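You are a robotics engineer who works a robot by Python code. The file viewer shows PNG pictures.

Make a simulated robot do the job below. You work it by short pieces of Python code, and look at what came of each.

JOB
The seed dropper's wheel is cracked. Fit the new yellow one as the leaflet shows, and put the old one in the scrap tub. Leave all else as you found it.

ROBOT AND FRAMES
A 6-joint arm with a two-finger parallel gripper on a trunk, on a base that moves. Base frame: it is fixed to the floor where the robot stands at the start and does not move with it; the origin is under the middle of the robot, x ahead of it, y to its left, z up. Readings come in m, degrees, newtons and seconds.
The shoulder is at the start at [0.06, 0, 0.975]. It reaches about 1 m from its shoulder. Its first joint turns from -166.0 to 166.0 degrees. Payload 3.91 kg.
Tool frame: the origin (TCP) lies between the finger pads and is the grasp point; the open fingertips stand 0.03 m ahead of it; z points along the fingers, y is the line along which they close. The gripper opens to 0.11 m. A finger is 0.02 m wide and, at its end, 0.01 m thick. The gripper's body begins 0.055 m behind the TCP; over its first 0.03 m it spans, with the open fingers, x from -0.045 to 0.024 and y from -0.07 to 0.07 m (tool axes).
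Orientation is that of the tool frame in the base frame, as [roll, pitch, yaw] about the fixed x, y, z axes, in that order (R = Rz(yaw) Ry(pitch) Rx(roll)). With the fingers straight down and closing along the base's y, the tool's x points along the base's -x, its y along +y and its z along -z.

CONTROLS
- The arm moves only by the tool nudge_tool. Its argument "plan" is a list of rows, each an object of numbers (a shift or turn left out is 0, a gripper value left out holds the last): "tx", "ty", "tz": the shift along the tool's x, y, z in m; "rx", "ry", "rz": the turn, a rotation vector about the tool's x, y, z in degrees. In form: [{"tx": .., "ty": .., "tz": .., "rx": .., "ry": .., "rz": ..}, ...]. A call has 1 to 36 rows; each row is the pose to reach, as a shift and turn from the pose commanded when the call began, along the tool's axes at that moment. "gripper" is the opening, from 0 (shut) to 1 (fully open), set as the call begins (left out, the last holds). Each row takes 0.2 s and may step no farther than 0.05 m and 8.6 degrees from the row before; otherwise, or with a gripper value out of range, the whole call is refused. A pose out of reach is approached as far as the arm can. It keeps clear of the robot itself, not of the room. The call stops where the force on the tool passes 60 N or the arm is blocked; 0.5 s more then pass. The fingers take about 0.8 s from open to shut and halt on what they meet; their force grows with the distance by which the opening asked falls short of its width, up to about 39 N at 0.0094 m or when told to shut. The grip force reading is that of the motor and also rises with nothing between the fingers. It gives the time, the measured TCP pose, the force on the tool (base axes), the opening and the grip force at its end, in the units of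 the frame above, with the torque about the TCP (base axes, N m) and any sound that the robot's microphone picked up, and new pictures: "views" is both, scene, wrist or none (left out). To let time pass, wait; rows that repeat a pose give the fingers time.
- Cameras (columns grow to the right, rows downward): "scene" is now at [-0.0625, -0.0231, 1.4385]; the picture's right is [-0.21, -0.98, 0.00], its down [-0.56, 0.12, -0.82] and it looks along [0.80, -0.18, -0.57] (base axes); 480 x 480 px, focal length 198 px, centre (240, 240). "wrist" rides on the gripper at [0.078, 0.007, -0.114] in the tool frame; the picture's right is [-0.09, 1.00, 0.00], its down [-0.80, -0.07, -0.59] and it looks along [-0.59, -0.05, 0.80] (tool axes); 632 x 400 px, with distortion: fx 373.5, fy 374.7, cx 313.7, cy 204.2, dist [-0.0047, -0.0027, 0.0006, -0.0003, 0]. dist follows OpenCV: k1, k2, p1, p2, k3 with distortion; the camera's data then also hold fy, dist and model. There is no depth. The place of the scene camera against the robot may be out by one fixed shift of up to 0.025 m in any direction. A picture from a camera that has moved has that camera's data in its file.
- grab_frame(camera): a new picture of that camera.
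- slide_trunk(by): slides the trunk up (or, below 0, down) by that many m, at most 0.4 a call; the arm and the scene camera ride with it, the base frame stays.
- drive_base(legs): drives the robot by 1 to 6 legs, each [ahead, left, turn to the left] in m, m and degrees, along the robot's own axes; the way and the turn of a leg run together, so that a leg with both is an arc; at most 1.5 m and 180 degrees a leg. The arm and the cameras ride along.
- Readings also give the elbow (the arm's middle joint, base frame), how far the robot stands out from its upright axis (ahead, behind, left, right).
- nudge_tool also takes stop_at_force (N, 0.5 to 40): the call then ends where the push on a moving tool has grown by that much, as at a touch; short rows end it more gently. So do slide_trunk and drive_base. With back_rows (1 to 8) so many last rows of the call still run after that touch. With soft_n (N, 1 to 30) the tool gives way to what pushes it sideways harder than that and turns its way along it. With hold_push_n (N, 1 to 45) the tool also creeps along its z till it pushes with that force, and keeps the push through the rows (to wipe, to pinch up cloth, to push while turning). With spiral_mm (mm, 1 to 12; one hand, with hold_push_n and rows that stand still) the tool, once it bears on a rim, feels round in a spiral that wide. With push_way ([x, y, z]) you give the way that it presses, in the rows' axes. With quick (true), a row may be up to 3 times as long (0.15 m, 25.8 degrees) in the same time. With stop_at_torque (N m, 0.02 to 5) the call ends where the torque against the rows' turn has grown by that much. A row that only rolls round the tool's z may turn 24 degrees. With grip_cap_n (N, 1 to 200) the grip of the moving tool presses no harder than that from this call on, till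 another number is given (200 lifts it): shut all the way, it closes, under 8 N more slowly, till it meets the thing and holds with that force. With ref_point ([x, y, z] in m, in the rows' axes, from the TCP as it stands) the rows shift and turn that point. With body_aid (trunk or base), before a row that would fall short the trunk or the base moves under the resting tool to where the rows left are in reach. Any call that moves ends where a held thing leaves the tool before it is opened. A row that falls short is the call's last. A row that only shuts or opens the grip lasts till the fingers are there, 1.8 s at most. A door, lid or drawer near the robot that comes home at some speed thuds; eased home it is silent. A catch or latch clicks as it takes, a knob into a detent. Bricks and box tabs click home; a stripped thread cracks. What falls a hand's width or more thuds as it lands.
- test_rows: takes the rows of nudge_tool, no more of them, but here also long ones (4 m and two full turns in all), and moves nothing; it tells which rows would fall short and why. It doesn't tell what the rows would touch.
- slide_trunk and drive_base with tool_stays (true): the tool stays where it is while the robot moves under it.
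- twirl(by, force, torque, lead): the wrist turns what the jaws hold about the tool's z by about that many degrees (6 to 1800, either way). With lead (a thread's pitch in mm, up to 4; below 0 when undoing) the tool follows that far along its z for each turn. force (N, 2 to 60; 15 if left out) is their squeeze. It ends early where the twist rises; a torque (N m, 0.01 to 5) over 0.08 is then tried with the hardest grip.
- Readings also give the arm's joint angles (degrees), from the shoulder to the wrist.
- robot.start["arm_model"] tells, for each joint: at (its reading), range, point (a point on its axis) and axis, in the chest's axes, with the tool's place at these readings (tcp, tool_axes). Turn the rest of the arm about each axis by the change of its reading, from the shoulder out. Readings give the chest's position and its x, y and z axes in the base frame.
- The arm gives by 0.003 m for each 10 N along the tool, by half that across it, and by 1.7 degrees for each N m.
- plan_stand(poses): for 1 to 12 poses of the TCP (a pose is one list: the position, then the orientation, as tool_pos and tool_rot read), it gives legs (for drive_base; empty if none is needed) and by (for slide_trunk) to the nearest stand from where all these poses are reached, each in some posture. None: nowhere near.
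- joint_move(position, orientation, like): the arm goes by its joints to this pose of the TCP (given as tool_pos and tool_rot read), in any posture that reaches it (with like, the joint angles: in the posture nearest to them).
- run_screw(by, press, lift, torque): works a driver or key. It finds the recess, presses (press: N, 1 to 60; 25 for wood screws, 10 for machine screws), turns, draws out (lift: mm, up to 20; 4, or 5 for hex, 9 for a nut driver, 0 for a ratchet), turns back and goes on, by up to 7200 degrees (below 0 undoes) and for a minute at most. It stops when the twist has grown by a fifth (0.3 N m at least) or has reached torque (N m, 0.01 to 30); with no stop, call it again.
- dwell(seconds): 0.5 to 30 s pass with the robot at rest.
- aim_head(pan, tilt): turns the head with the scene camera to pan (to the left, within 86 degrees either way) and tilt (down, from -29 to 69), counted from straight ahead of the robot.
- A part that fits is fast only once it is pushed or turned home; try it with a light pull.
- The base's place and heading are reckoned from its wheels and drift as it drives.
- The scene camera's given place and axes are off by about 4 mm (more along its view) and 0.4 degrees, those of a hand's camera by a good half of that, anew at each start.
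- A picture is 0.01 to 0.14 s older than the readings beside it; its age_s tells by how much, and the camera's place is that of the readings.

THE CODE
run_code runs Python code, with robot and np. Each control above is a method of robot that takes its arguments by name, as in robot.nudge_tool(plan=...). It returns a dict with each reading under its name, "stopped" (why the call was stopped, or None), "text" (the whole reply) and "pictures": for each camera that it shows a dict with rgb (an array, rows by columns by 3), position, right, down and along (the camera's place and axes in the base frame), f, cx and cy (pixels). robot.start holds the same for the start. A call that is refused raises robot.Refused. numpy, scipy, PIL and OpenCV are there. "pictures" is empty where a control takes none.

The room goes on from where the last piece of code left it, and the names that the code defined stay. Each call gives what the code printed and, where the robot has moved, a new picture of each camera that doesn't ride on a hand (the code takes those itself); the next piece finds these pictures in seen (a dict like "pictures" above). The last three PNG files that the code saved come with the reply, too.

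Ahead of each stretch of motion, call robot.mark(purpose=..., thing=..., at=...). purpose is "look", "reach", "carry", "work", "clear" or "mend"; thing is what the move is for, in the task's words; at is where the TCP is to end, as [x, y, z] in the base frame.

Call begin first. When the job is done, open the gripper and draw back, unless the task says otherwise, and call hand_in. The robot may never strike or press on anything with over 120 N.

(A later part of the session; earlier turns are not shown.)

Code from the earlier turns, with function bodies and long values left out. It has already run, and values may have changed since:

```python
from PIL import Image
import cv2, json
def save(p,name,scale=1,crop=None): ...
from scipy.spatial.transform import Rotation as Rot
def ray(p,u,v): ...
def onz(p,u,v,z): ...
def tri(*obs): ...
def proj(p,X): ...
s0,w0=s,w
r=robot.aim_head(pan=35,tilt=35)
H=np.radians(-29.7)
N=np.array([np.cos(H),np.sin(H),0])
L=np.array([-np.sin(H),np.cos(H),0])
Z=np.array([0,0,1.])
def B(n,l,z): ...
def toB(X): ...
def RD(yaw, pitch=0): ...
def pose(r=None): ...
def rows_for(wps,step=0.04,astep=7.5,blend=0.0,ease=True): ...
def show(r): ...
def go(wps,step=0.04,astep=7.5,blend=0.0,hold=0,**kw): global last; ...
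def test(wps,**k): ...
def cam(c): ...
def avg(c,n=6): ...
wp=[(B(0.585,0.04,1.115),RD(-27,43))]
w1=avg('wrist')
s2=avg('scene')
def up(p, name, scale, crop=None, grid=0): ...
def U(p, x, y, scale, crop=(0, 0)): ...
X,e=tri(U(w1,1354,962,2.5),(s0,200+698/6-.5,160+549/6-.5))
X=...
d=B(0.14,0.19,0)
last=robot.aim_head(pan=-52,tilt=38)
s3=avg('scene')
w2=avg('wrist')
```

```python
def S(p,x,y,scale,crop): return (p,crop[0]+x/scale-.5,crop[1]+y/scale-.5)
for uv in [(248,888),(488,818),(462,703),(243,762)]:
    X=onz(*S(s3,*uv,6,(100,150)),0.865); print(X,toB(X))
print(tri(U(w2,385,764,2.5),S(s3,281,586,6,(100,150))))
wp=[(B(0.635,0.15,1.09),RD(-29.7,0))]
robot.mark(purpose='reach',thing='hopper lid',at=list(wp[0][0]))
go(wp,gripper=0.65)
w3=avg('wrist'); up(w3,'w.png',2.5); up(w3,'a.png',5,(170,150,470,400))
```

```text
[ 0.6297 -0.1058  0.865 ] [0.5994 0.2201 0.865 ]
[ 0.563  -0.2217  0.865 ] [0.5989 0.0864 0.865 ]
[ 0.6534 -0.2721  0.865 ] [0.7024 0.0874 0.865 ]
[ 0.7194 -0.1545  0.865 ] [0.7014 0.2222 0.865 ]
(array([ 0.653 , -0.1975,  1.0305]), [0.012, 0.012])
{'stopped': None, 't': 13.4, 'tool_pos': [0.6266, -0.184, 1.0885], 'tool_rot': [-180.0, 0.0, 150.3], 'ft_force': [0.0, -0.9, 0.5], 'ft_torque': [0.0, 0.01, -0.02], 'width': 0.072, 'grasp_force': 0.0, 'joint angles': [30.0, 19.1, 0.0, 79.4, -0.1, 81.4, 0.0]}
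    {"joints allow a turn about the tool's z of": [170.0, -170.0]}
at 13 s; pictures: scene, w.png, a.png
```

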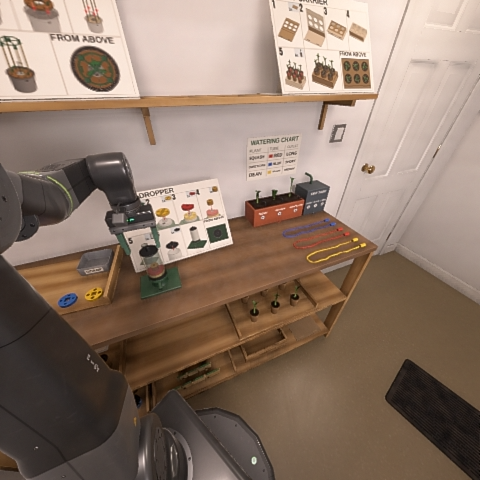

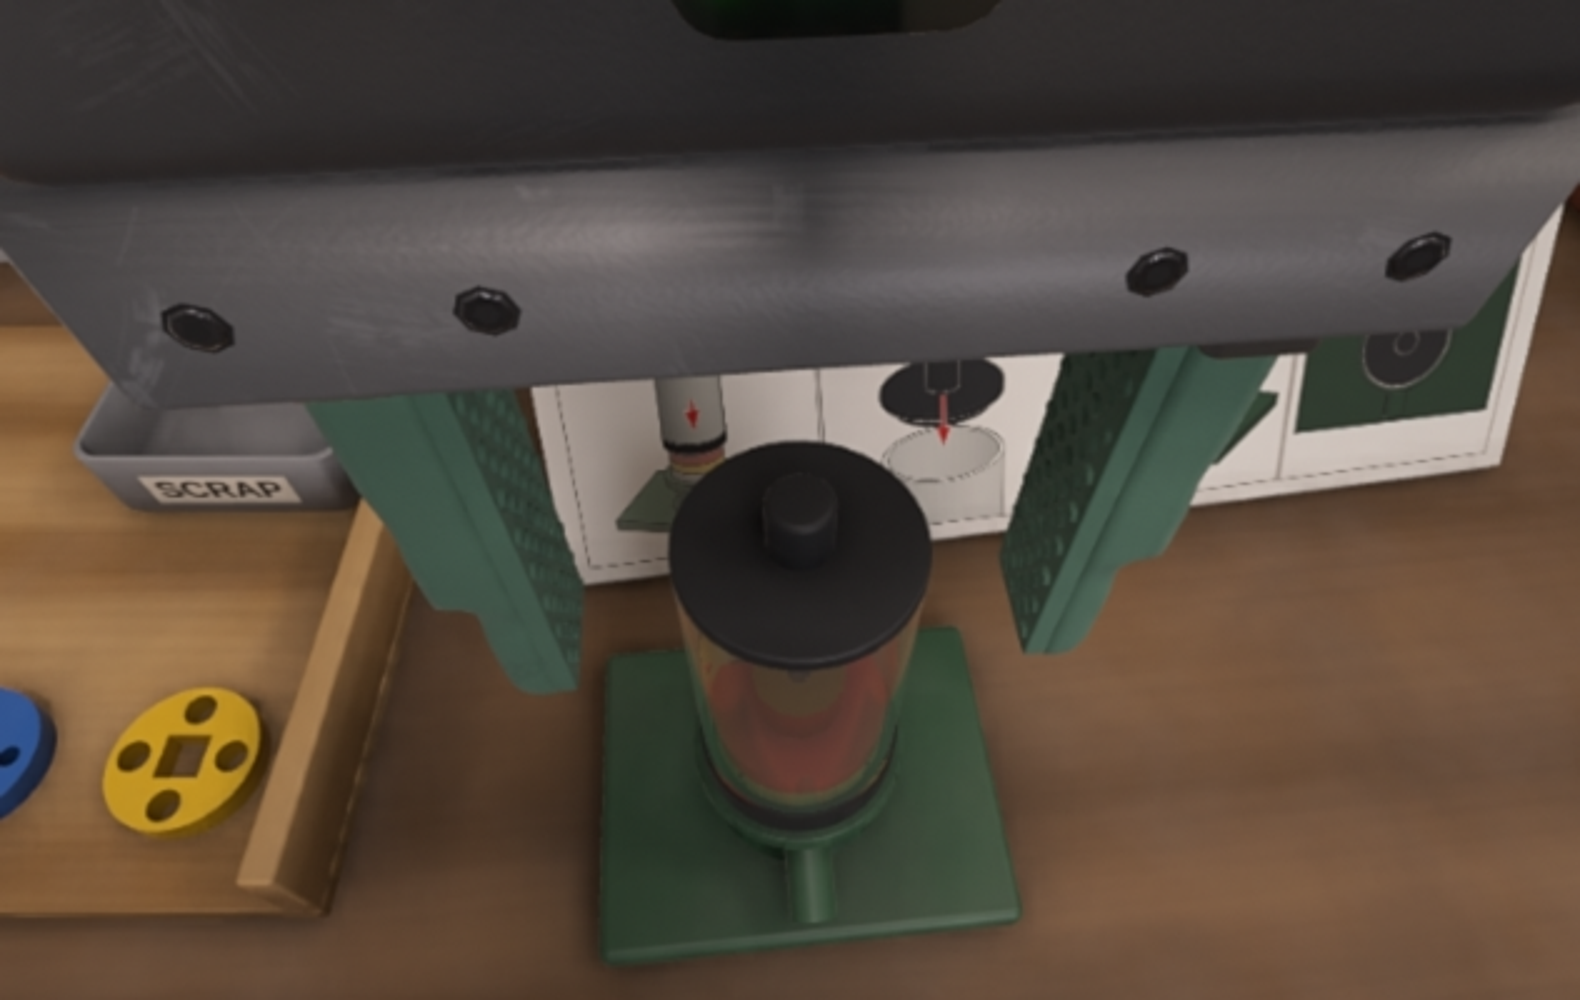

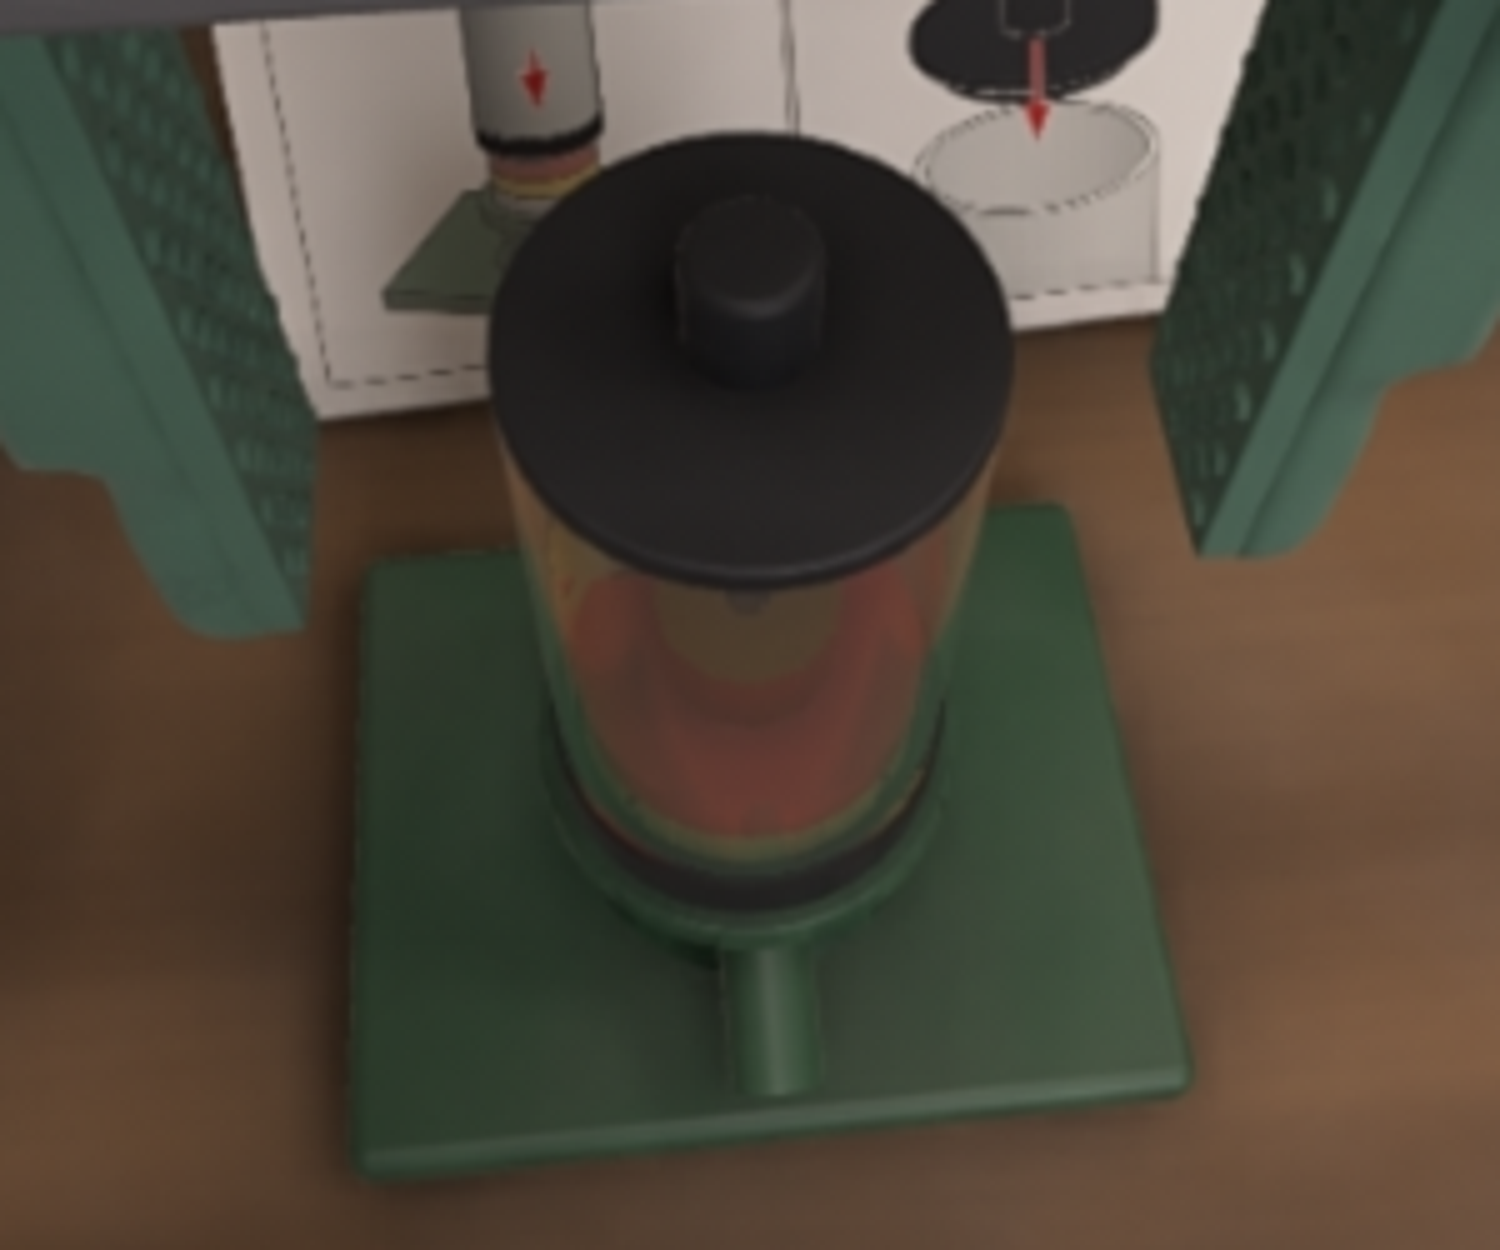

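```python
from scipy.optimize import least_squares
from scipy.ndimage import map_coordinates, gaussian_filter
def circ(c,r,a):  # c in bench coords, angle a (deg): 0 = away(N), 90 = left
    a=np.radians(np.atleast_1d(a)); return B(*c)+r*(np.cos(a)[:,None]*N+np.sin(a)[:,None]*L)
def overlay(p,name,scale,crop,curves,gamma=1.0):
    a=np.clip(np.asarray(p['rgb'],float),0,255); a=255*(a/255)**gamma
    im=Image.fromarray(a.astype(np.uint8)).rotate(180).crop(crop)
    im=np.array(im.resize((int(im.width*scale),int(im.height*scale)),Image.BICUBIC))
    cols=[(0,255,255),(255,0,255),(0,255,0),(255,255,255),(255,128,0),(0,128,255)]
    for i,cv in enumerate(curves):
        uv=proj(p,cv) if np.shape(cv)[-1]==3 else np.array(cv)
        x=(632-uv[:,0]-.5-crop[0])*scale; y=(400-uv[:,1]-.5-crop[1])*scale
        for a_,b_ in zip(x,y): cv2.circle(im,(int(round(a_-.5)),int(round(b_-.5))),1,cols[i%6],-1)
    Image.fromarray(im).save(name)
def edges(p,pts,pts2,win=3):
    # subpixel strongest colour edge along the normal of the projected curve
    uv=proj(p,pts); t=proj(p,pts2)-uv; t/=np.linalg.norm(t,axis=1)[:,None]; nrm=np.c_[t[:,1],-t[:,0]]
    img=np.asarray(p['rgb'],float); ss=np.arange(-win-1,win+1.01,0.1); out=[];st=[]
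    for q,nn,tt in zip(uv,nrm,t):
        prof=0
        for o in (-1,0,1):
            xy=q+ss[:,None]*nn+o*tt
            prof=prof+np.stack([map_coordinates(img[:,:,k],[xy[:,1],xy[:,0]],order=1,mode='nearest') for k in range(3)],1)/3
        g=np.linalg.norm(gaussian_filter(prof,(6,0),order=(1,0),mode='nearest'),axis=1); g[:10]=0; g[-10:]=0
        i=g.argmax(); out.append(q+ss[i]*nn); st.append(g[i]*10)
    return np.array(out),np.array(st)
def cedges(p,c,r,ang,win=3): return edges(p,circ(c,r,ang),circ(c,r,np.array(ang)+.5),win)[0]
def backz(p,uv,z): return np.array([toB(onz(p,u,v,z)) for u,v in uv])
def cres(p,uv,c,r): return np.linalg.norm(backz(p,uv,c[2])[:,:2]-np.array(c[:2]),axis=1)-r
ALL=np.arange(0,360,4)
X,e=tri(U(w2,385,764,2.5),U(w3,750,254,5,(170,150))); print('knob top',toB(X),e)
X,e=tri(U(w2,1360,965,2.5),U(w3,1502,463,2.5)); print('leaflet corner',toB(X),e)
pts3=[U(w3,x,y,5,(170,150))[1:] for x,y in [(750,130),(600,173),(500,295),(490,360),(900,170),(1000,285),(1014,355),(750,568),(600,530),(900,530)]]
pts2=[U(w2,x,y,2.5)[1:] for x,y in [(450,762),(490,769),(511,790),(320,793),(280,820),(265,848),(340,885),(420,870),(480,838)]]
f=least_squares(lambda x:np.r_[cres(w3,pts3,x[:3],x[3]),cres(w2,pts2,x[:3],x[3])],[0.67,0.15,1.01,0.03]); print(f.x,f.fun)
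c=f.x[:3];rl=f.x[3]
overlay(w3,'a.png',5,(170,150,470,400),[circ(c,rl,ALL),circ(c,0.008,ALL),circ(c+[0,0,.016],0.008,ALL)],0.6)
overlay(w2,'b.png',7,(60,270,260,400),[circ(c,rl,ALL),circ(c,0.008,ALL),circ(c+[0,0,.016],0.008,ALL)],0.6)
for uv in [(358,1160),(1192,1072),(1066,503),(368,560)]: print(toB(onz(*U(w3,*uv,5,(170,150)),0.865)))
```

```text
knob top [0.6757 0.1469 1.0373] [0.0011, 0.0011]
leaflet corner [ 0.7915 -0.1872  0.8657] [0.0011, 0.0011]
[0.6756 0.1467 1.0222 0.03  ] [ 0.0009 -0.0001 -0.0007 -0.0007  0.0011  0.0009  0.0009 -0.0011 -0.001
 -0.0004 -0.0011 -0.0014 -0.0011  0.0008  0.0013  0.0007  0.0007  0.0009
 -0.0004]
[0.623  0.2151 0.865 ]
[0.6243 0.0752 0.865 ]
[0.7322 0.0759 0.865 ]
[0.7319 0.2166 0.865 ]
at 13 s; pictures: a.png, b.png
```

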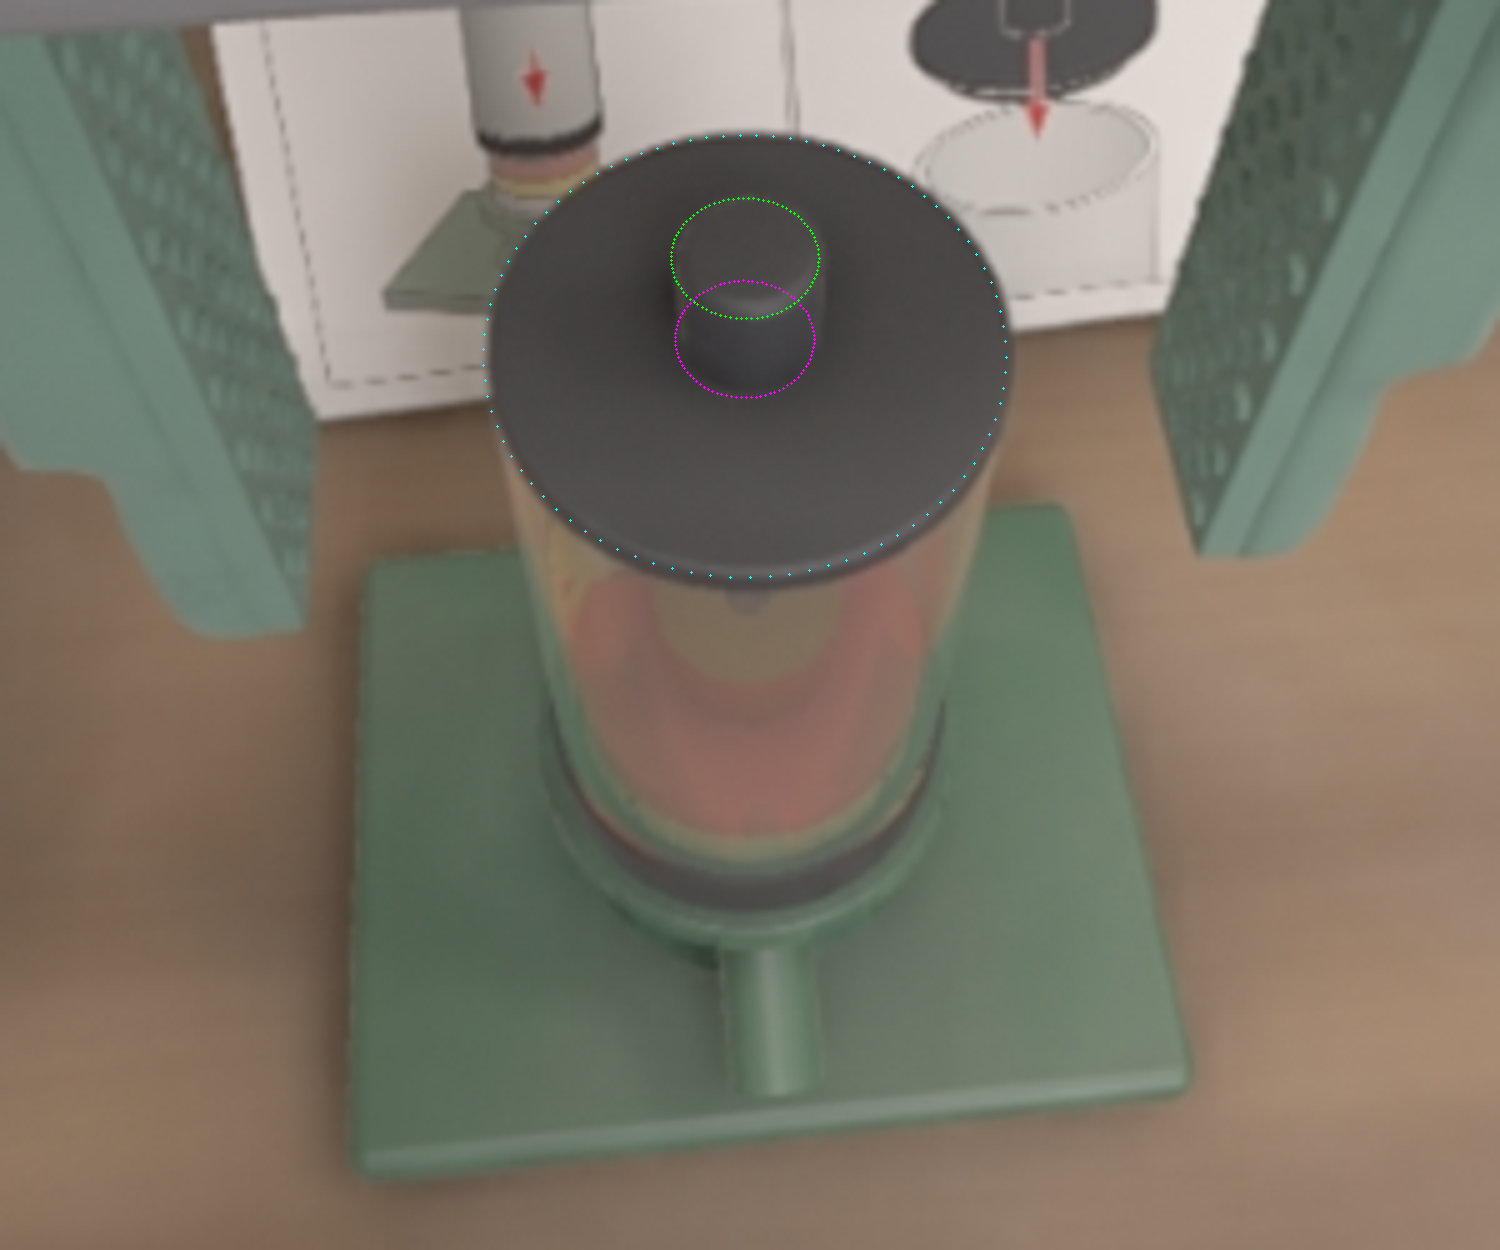

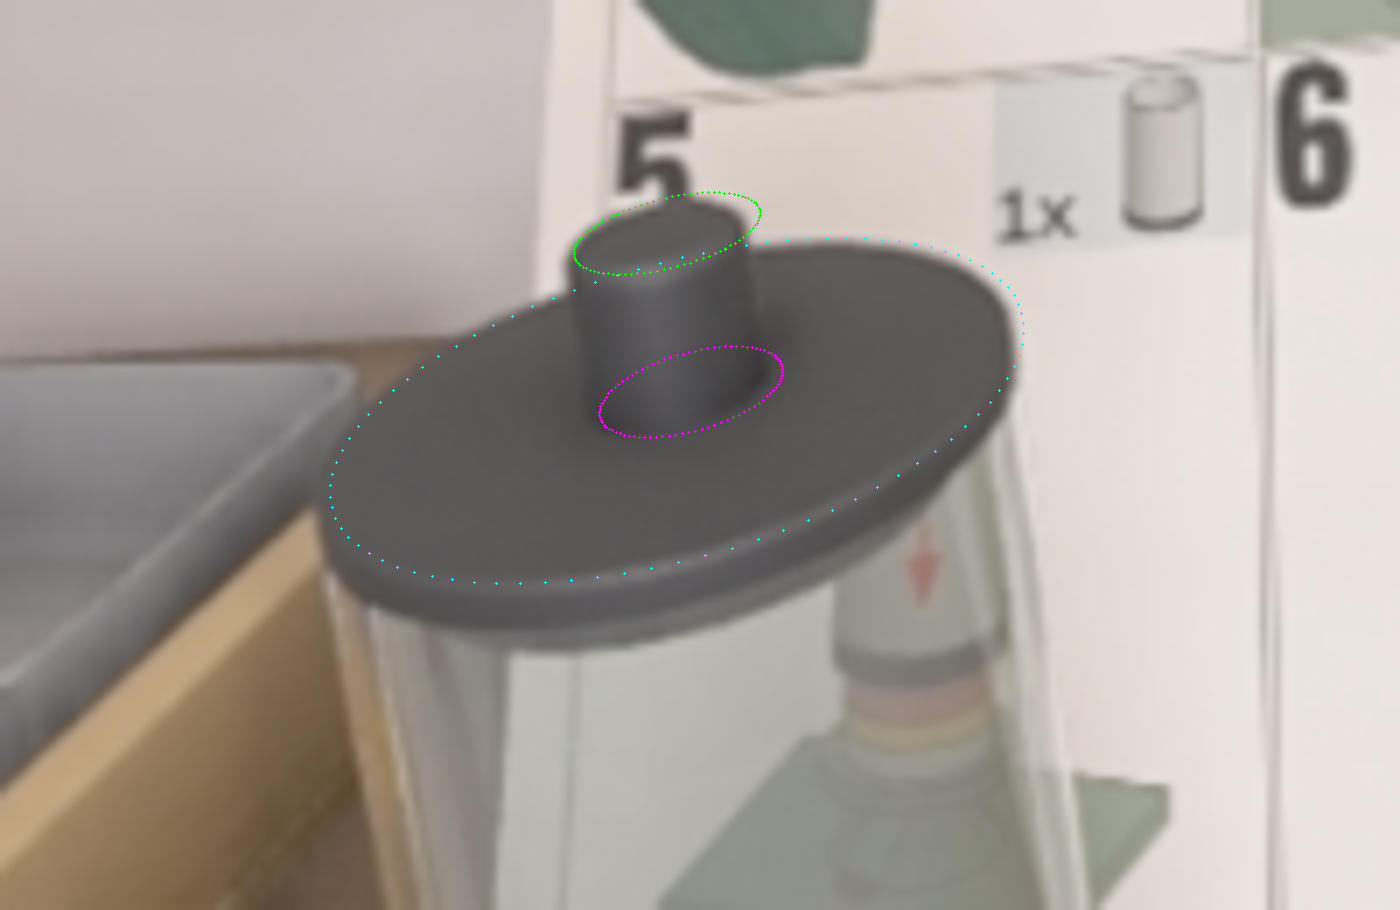

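```python
def toolcam(p):
    P,R=p['tool']; q=dict(p); Ri=R.inv()
    q['position']=Ri.apply(np.array(p['position'])-P)
    for k in('right','down','along'): q[k]=Ri.apply(p[k])
    return q
for p,pts,sc,cr in [(w3,[(303,627),(320,425),(1200,555),(1150,365)],5,(170,150)),(w2,[(460,697),(474,595),(1138,643),(1104,548)],2.5,(0,0))]:
    q=toolcam(p); print(q['position'],q['right'],q['down'],q['along'])
    for xy in pts: print(onz(*U(q,*xy,sc,cr),0.03))
up(w2,'a.png',12,(140,210,230,290)); up(w2,'b.png',12,(420,195,510,275))
```

```text
[ 0.0769  0.0069 -0.1143] [-0.0875  0.9961 -0.0007] [-0.801  -0.0708 -0.5945] [-0.5923 -0.0515  0.8041]
[0.0085 0.0373 0.03  ]
[-0.0108  0.0368  0.03  ]
[ 0.0086 -0.0384  0.03  ]
[-0.0105 -0.0383  0.03  ]
[ 0.0791  0.0075 -0.1136] [-0.0877  0.9962  0.001 ] [-0.8017 -0.07   -0.5937] [-0.5913 -0.053   0.8047]
[0.0111 0.0566 0.03  ]
[-0.0081  0.0565  0.03  ]
[ 0.0112 -0.0574  0.03  ]
[-0.0081 -0.0571  0.03  ]
at 13 s; pictures: a.png, b.png
```

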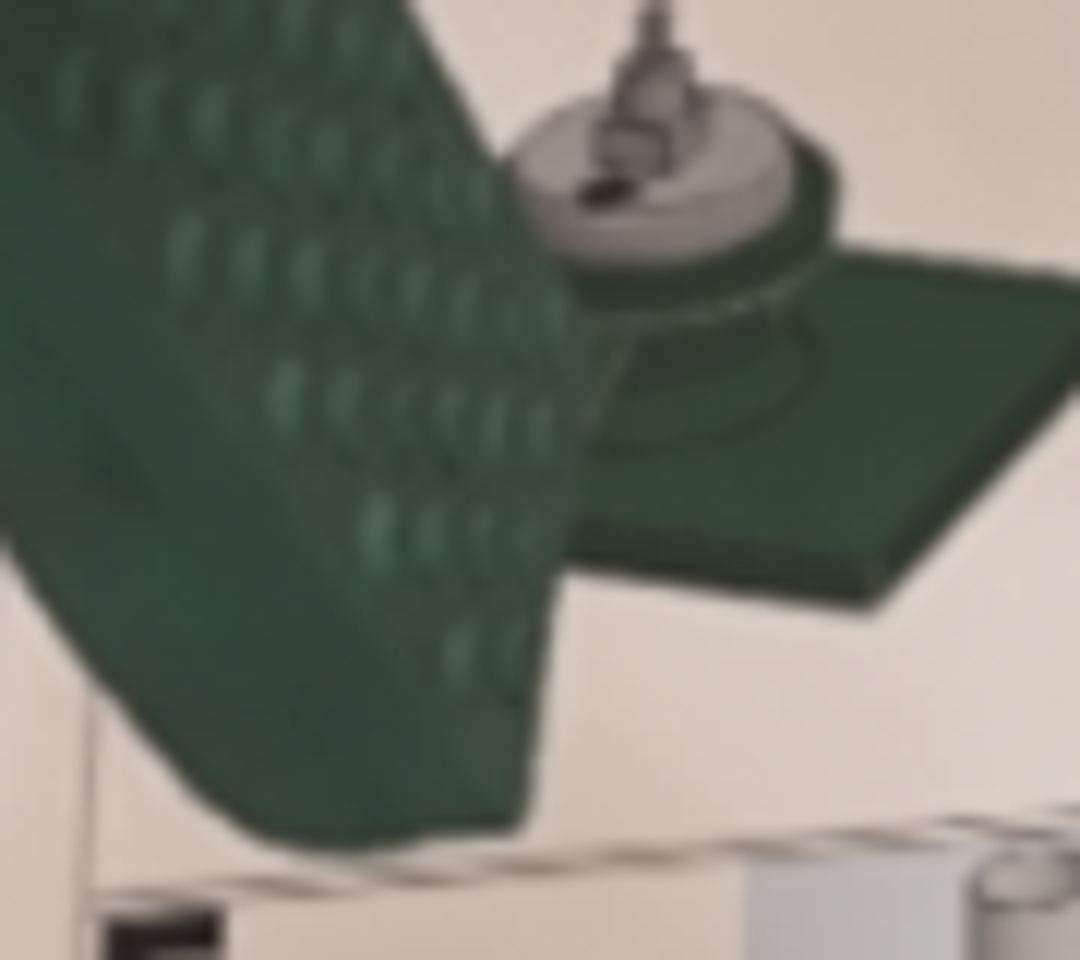

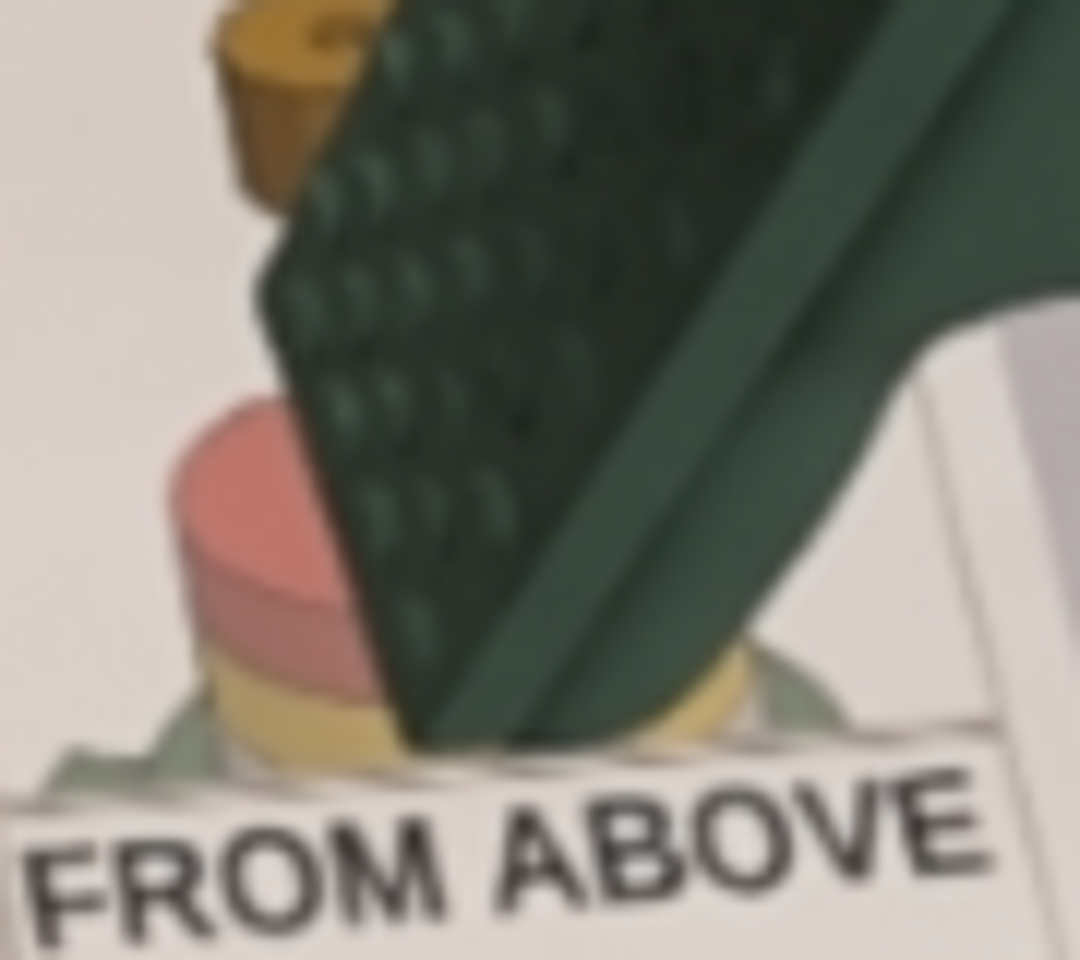

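```python
for i in range(3):
    r=robot.grab_frame(camera='wrist'); print([k for k in r], r.get('tool_pos'), r.get('tool_rot'), r['pictures']['wrist']['position'], r['pictures']['wrist']['along'])
print(w3['position'],w3['tool'][0])
w0['tool']=pose(robot.start)
for p in (w0,w1,w2,w3):
    q=toolcam(p); print(q['position'],q['right'],q['along'])
```

```text
['stopped', 'text', 'taken', 'pictures'] None None [ 0.5632 -0.1399  1.2028] [ 0.489  -0.3382 -0.8041]
['stopped', 'text', 'taken', 'pictures'] None None [ 0.5632 -0.1399  1.2028] [ 0.489  -0.3382 -0.8041]
['stopped', 'text', 'taken', 'pictures'] None None [ 0.5632 -0.1399  1.2028] [ 0.489  -0.3382 -0.8041]
[ 0.5632 -0.1399  1.2028] [ 0.6266 -0.184   1.0885]
[ 0.0766  0.0071 -0.1134] [-0.0867  0.9962 -0.0006] [-0.5926 -0.0511  0.8039]
[ 0.0759  0.0062 -0.1137] [-0.0893  0.996  -0.001 ] [-0.5907 -0.0523  0.8052]
[ 0.0791  0.0075 -0.1136] [-0.0877  0.9962  0.001 ] [-0.5913 -0.053   0.8047]
[ 0.0769  0.0069 -0.1143] [-0.0875  0.9961 -0.0007] [-0.5923 -0.0515  0.8041]
at 13 s; pictures: none, as the robot has not moved
```

```python
qs=[toolcam(p) for p in (w0,w1,w2,w3)]
RC=Rot.from_matrix([np.c_[q['right'],q['down'],q['along']] for q in qs]).mean().as_matrix()
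PC=np.array([0.0778,0.0076,-0.114])
R0=RD(-29.7)
cmd=[np.array([0.6265,-0.184,1.089]),R0]
def meas(r=None):
    r=r or last
    return np.array(r['tool_pos']),Rot.from_euler('xyz',r['tool_rot'],degrees=True)
def pose(r=None): return cmd[0].copy(),cmd[1]
log=[]
def run(rows,**kw):
    global last
    p0,Rr=pose()
    last=robot.nudge_tool(plan=rows,**kw); show(last)
    e=rows[-1]
    cmd[0]=p0+Rr.apply([e.get('tx',0),e.get('ty',0),e.get('tz',0)]); cmd[1]=Rr*Rot.from_rotvec([e.get('rx',0),e.get('ry',0),e.get('rz',0)],degrees=True)
    d=toB(meas()[0]-cmd[0]); da=(meas()[1]*cmd[1].inv()).as_rotvec(degrees=True)
    print('   cmd',toB(cmd[0]),'meas-cmd mm',(d*1000).round(1),'deg',toB(da).round(2),'F',toB(np.array(last['ft_force'])).round(1))
    if last['stopped'] or 'hold_push_n' in kw:
        cmd[0][2]=meas()[0][2]; print('   cmd z reset')
    else: log.append(np.r_[d,da])
    return last
def go(wps,step=0.04,astep=7.5,blend=0.0,hold=0,**kw):
    rows=rows_for(wps,step,astep,blend); rows+= [rows[-1]]*hold
    return run(rows,**kw)
def grip(g,n=1,**kw): return run([{}]*n if False else [dict(tx=0.,ty=0.,tz=0.)]*n,gripper=g,**kw)
def W(n=6):
    p=avg('wrist',n); P,R=pose(); p['given']={k:p[k] for k in('position','right','down','along')}
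    M=R.as_matrix()@RC; p['position']=P+R.apply(PC); p['right'],p['down'],p['along']=M.T
    print('   cam given-model mm',(toB(p['given']['position']-p['position'])*1000).round(1))
    return p
def mark(pu,th,X): robot.mark(purpose=pu,thing=th,at=[float(v) for v in X])
AX=np.array([0.6758,0.1458])
T=B(*AX,1.055); mark('reach','hopper lid',T)
go([(B(*AX,1.078),R0),(T,R0)],step=0.02,blend=0.012,gripper=0.36)
w4=W(); overlay(w4,'a.png',5,(170,150,470,400),[circ([*AX,1.022],0.03,ALL),circ([*AX,1.038],0.008,ALL)],0.7)
```

```text
{'stopped': None, 't': 15.3, 'tool_pos': [0.658, -0.2076, 1.0541], 'tool_rot': [-180.0, -0.1, 150.2], 'ft_force': [0.1, -0.2, 0.2], 'ft_torque': [0.02, -0.02, -0.02], 'width': 0.04, 'grasp_force': 0.1, 'joint angles': [30.6, 25.7, 0.0, 76.3, -0.1, 78.0, -0.6]}
    {"joints allow a turn about the tool's z of": [170.0, -170.0]}
   cmd [0.6758 0.1458 1.055 ] meas-cmd mm [-1.4 -0.1 -0.9] deg [ 0.   0.1 -0.1] F [ 0.2 -0.1  0.2]
   cam given-model mm [-0.4 -0.4 -0.9]
at 15 s; pictures: scene, a.png
```

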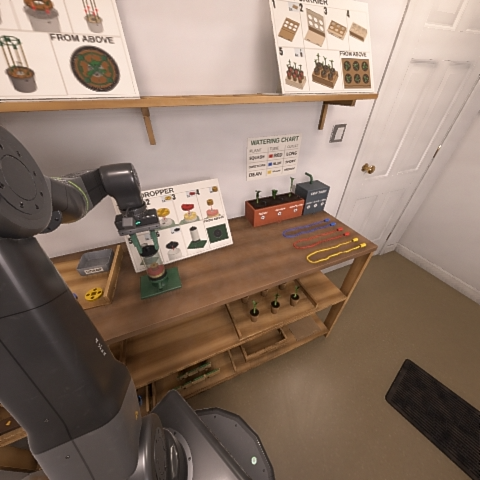

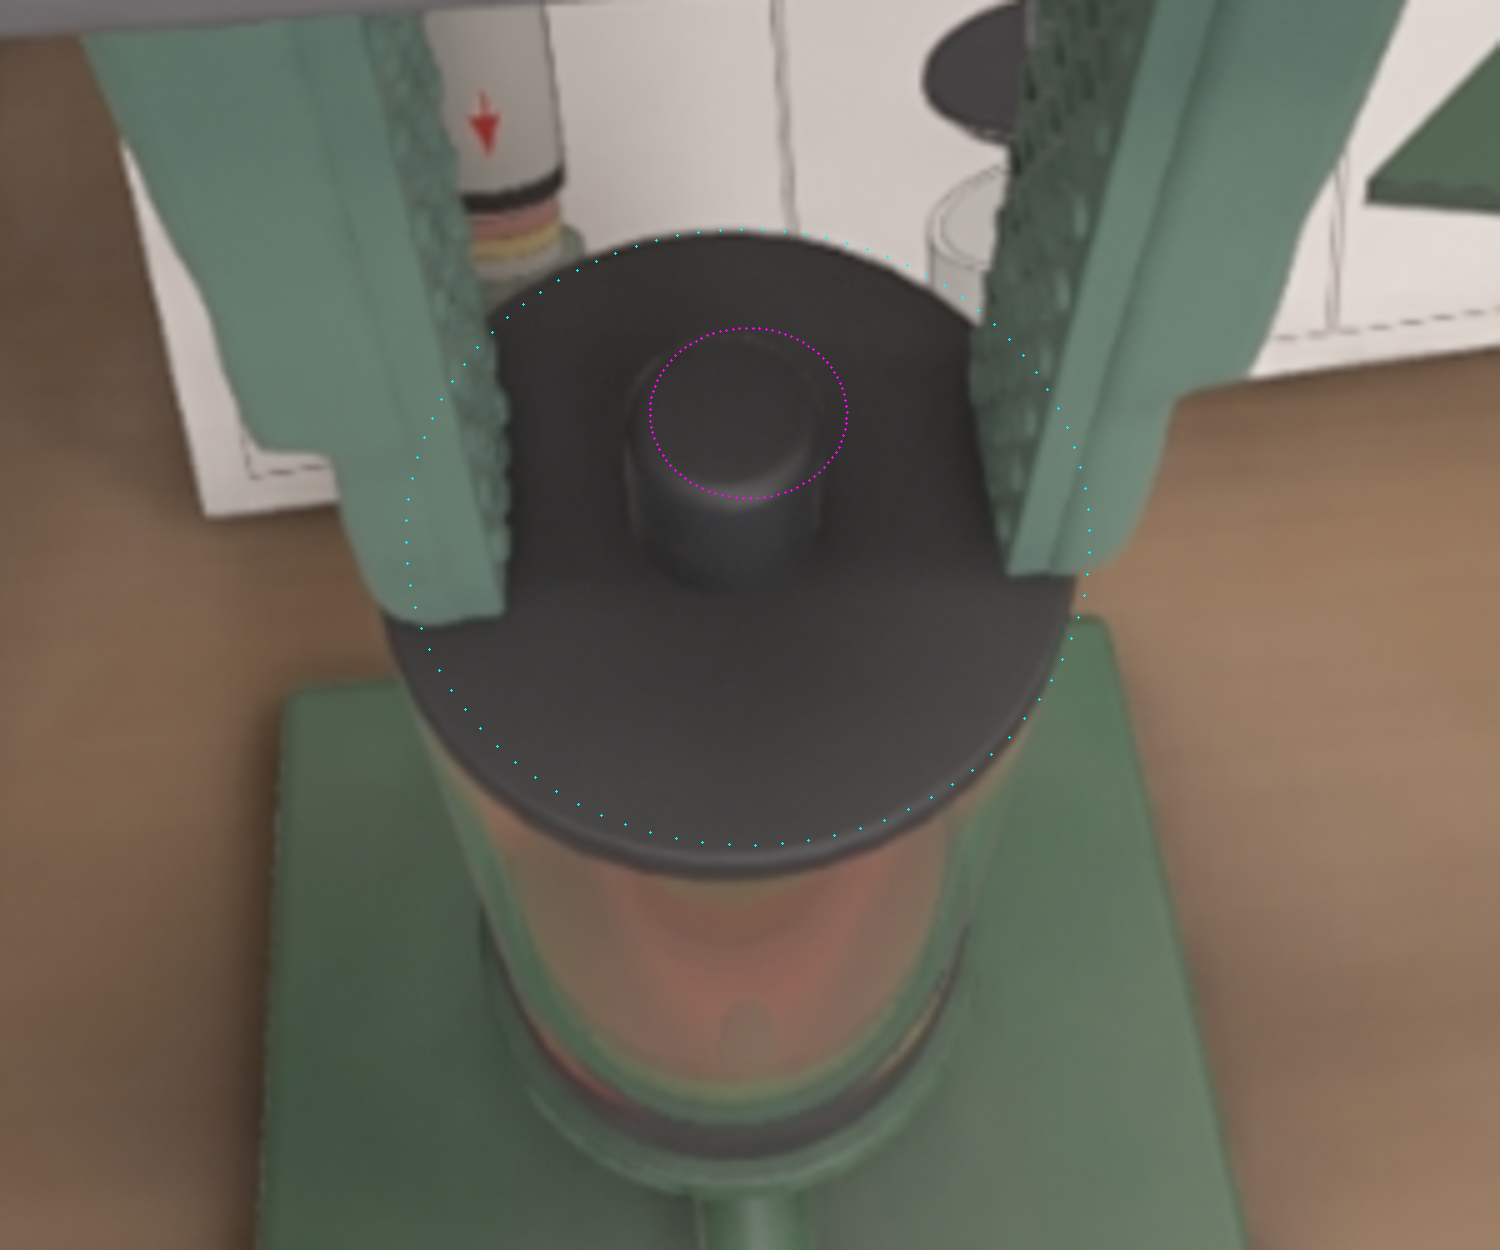

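```python
def remodel(p,P,R):
    p=dict(p); M=R.as_matrix()@RC; p['position']=P+R.apply(PC); p['right'],p['down'],p['along']=M.T; p['tool']=(P,R); return p
w3m=remodel(w3,np.array([0.6265,-0.184,1.089]),R0)
def cylfit(p,c,r,far,near,h,free='xyz',win=3):
    # far angles: top edge; near angles: bottom edge (h lower)
    c=np.array(c,float)
    for it in range(3):
        e1=cedges(p,c,r,far,win) if len(far) else np.zeros((0,2)); e2=cedges(p,c-[0,0,h],r,near,win) if len(near) else np.zeros((0,2))
        def un(x):
            if free=='xyz': return x[:3],r
            if free=='xyr': return np.r_[x[:2],c[2]],x[2]
            return np.r_[x[:2],c[2]],r
        def fn(x):
            cc,rr=un(x); return np.r_[cres(p,e1,cc,rr) if len(e1) else [],cres(p,e2,cc-[0,0,h],rr) if len(e2) else []]*1000
        f=least_squares(fn,{'xyz':c,'xyr':np.r_[c[:2],r],'xy':c[:2]}[free],loss='cauchy',f_scale=0.15,x_scale=1e-3)
        c,r=un(f.x); win=2
    return c,r,round(float(np.median(np.abs(f.fun))),3)
print(cylfit(w3m,[0.675,0.1467,1.0215],0.03,np.arange(-80,81,5),np.arange(120,241,5),0.0025))
print(cylfit(w4,[0.675,0.1478,1.0215],0.03,np.arange(-45,46,5),np.arange(115,246,5),0.0025))
for uv in [(1066,503),(368,560),(318,419)]: print(toB(onz(*U(w3m,*uv,5,(170,150)),0.87)))
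for uv in [(1107,614),(285,690),(206,517)]: print(toB(onz(*U(w4,*uv,5,(170,150)),0.87)))
q=toolcam(w4)
for xy in [(503,613),(1010,575)]: print(onz(*U(q,*xy,5,(170,150)),0.03))
up(w4,'w.png',2.5)
```

```text
(array([0.6727, 0.1468, 1.0251]), 0.03, 0.073)
(array([0.6727, 0.148 , 1.0263]), 0.03, 0.041)
[0.7285 0.0776 0.87  ]
[0.7282 0.2163 0.87  ]
[0.7611 0.2275 0.87  ]
[0.7297 0.0781 0.87  ]
[0.7283 0.2188 0.87  ]
[0.7622 0.2347 0.87  ]
[0.0099 0.0214 0.03  ]
[ 0.0102 -0.0213  0.03  ]
at 15 s; pictures: w.png
```

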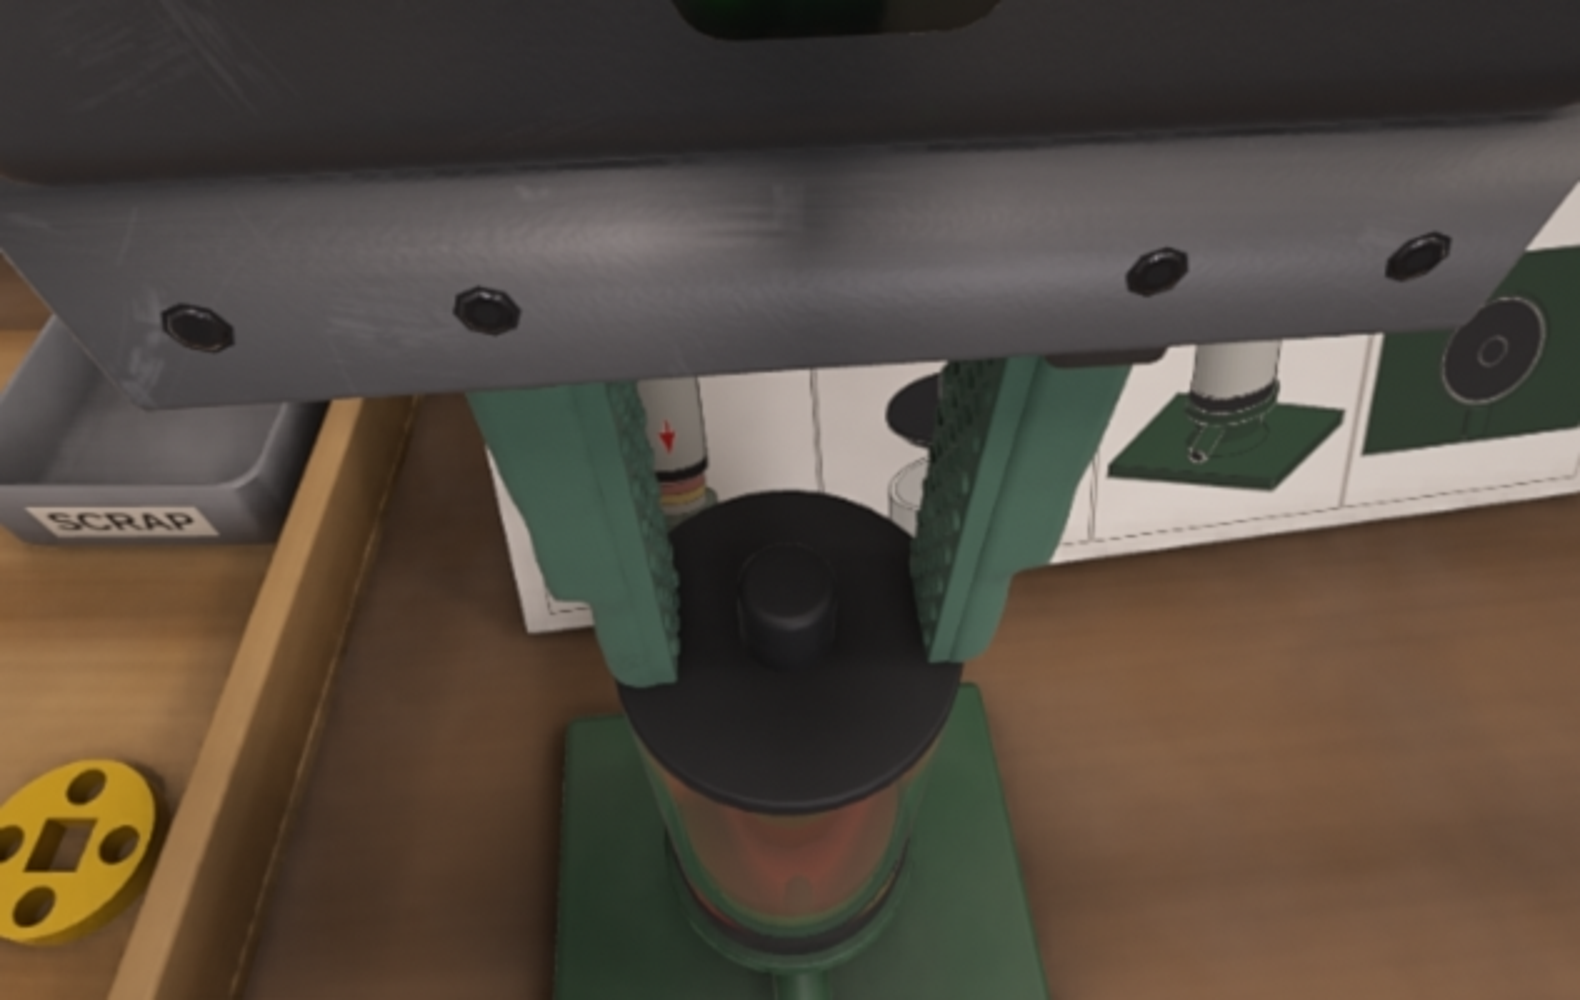

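```python
AX=np.array([0.6747,0.1478])
go([(B(*AX,1.055),R0)],hold=3,gripper=0.0,grip_cap_n=25)
w5=W(); up(w5,'a.png',4,(170,150,470,400))
T=B(*AX,1.073); mark('carry','hopper lid',T)
go([(T,R0)],step=0.005,stop_at_force=15)
w6=W(); up(w6,'b.png',4,(170,150,470,400))
```

```text
{'stopped': None, 't': 16.9, 'tool_pos': [0.6579, -0.2063, 1.0558], 'tool_rot': [-179.8, 0.2, 150.2], 'ft_force': [0.7, -5.7, -0.3], 'ft_torque': [-0.05, -0.05, 0.0], 'width': 0.015, 'grasp_force': 20.5, 'joint angles': [30.2, 25.3, 0.0, 76.8, -0.2, 77.6, -0.2]}
    {'mean force': [0.05, -0.35, 0.15], "joints allow a turn about the tool's z of": [170.0, -170.0]}
   cmd [0.6747 0.1478 1.055 ] meas-cmd mm [-1.  -1.   0.8] deg [-0.2 -0.2 -0.1] F [ 3.4 -4.6 -0.3]
   cam given-model mm [ 1.8 -1.2 -1.7]
{'stopped': None, 't': 18.3, 'tool_pos': [0.6587, -0.2041, 1.0728], 'tool_rot': [-179.9, -0.1, 150.2], 'ft_force': [-1.4, 0.4, -0.9], 'ft_torque': [-0.04, 0.0, -0.01], 'width': 0.0148, 'grasp_force': 20.7, 'joint angles': [30.2, 24.6, 0.0, 74.7, -0.1, 80.7, -0.2]}
    {"joints allow a turn about the tool's z of": [170.0, -170.0]}
   cmd [0.6747 0.1478 1.073 ] meas-cmd mm [-1.4  1.3 -0.2] deg [-0.1  0.1 -0.1] F [-1.4 -0.3 -0.9]
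   cam given-model mm [-0.2  1.1  0.4]
at 18 s; pictures: scene, a.png, b.png
```

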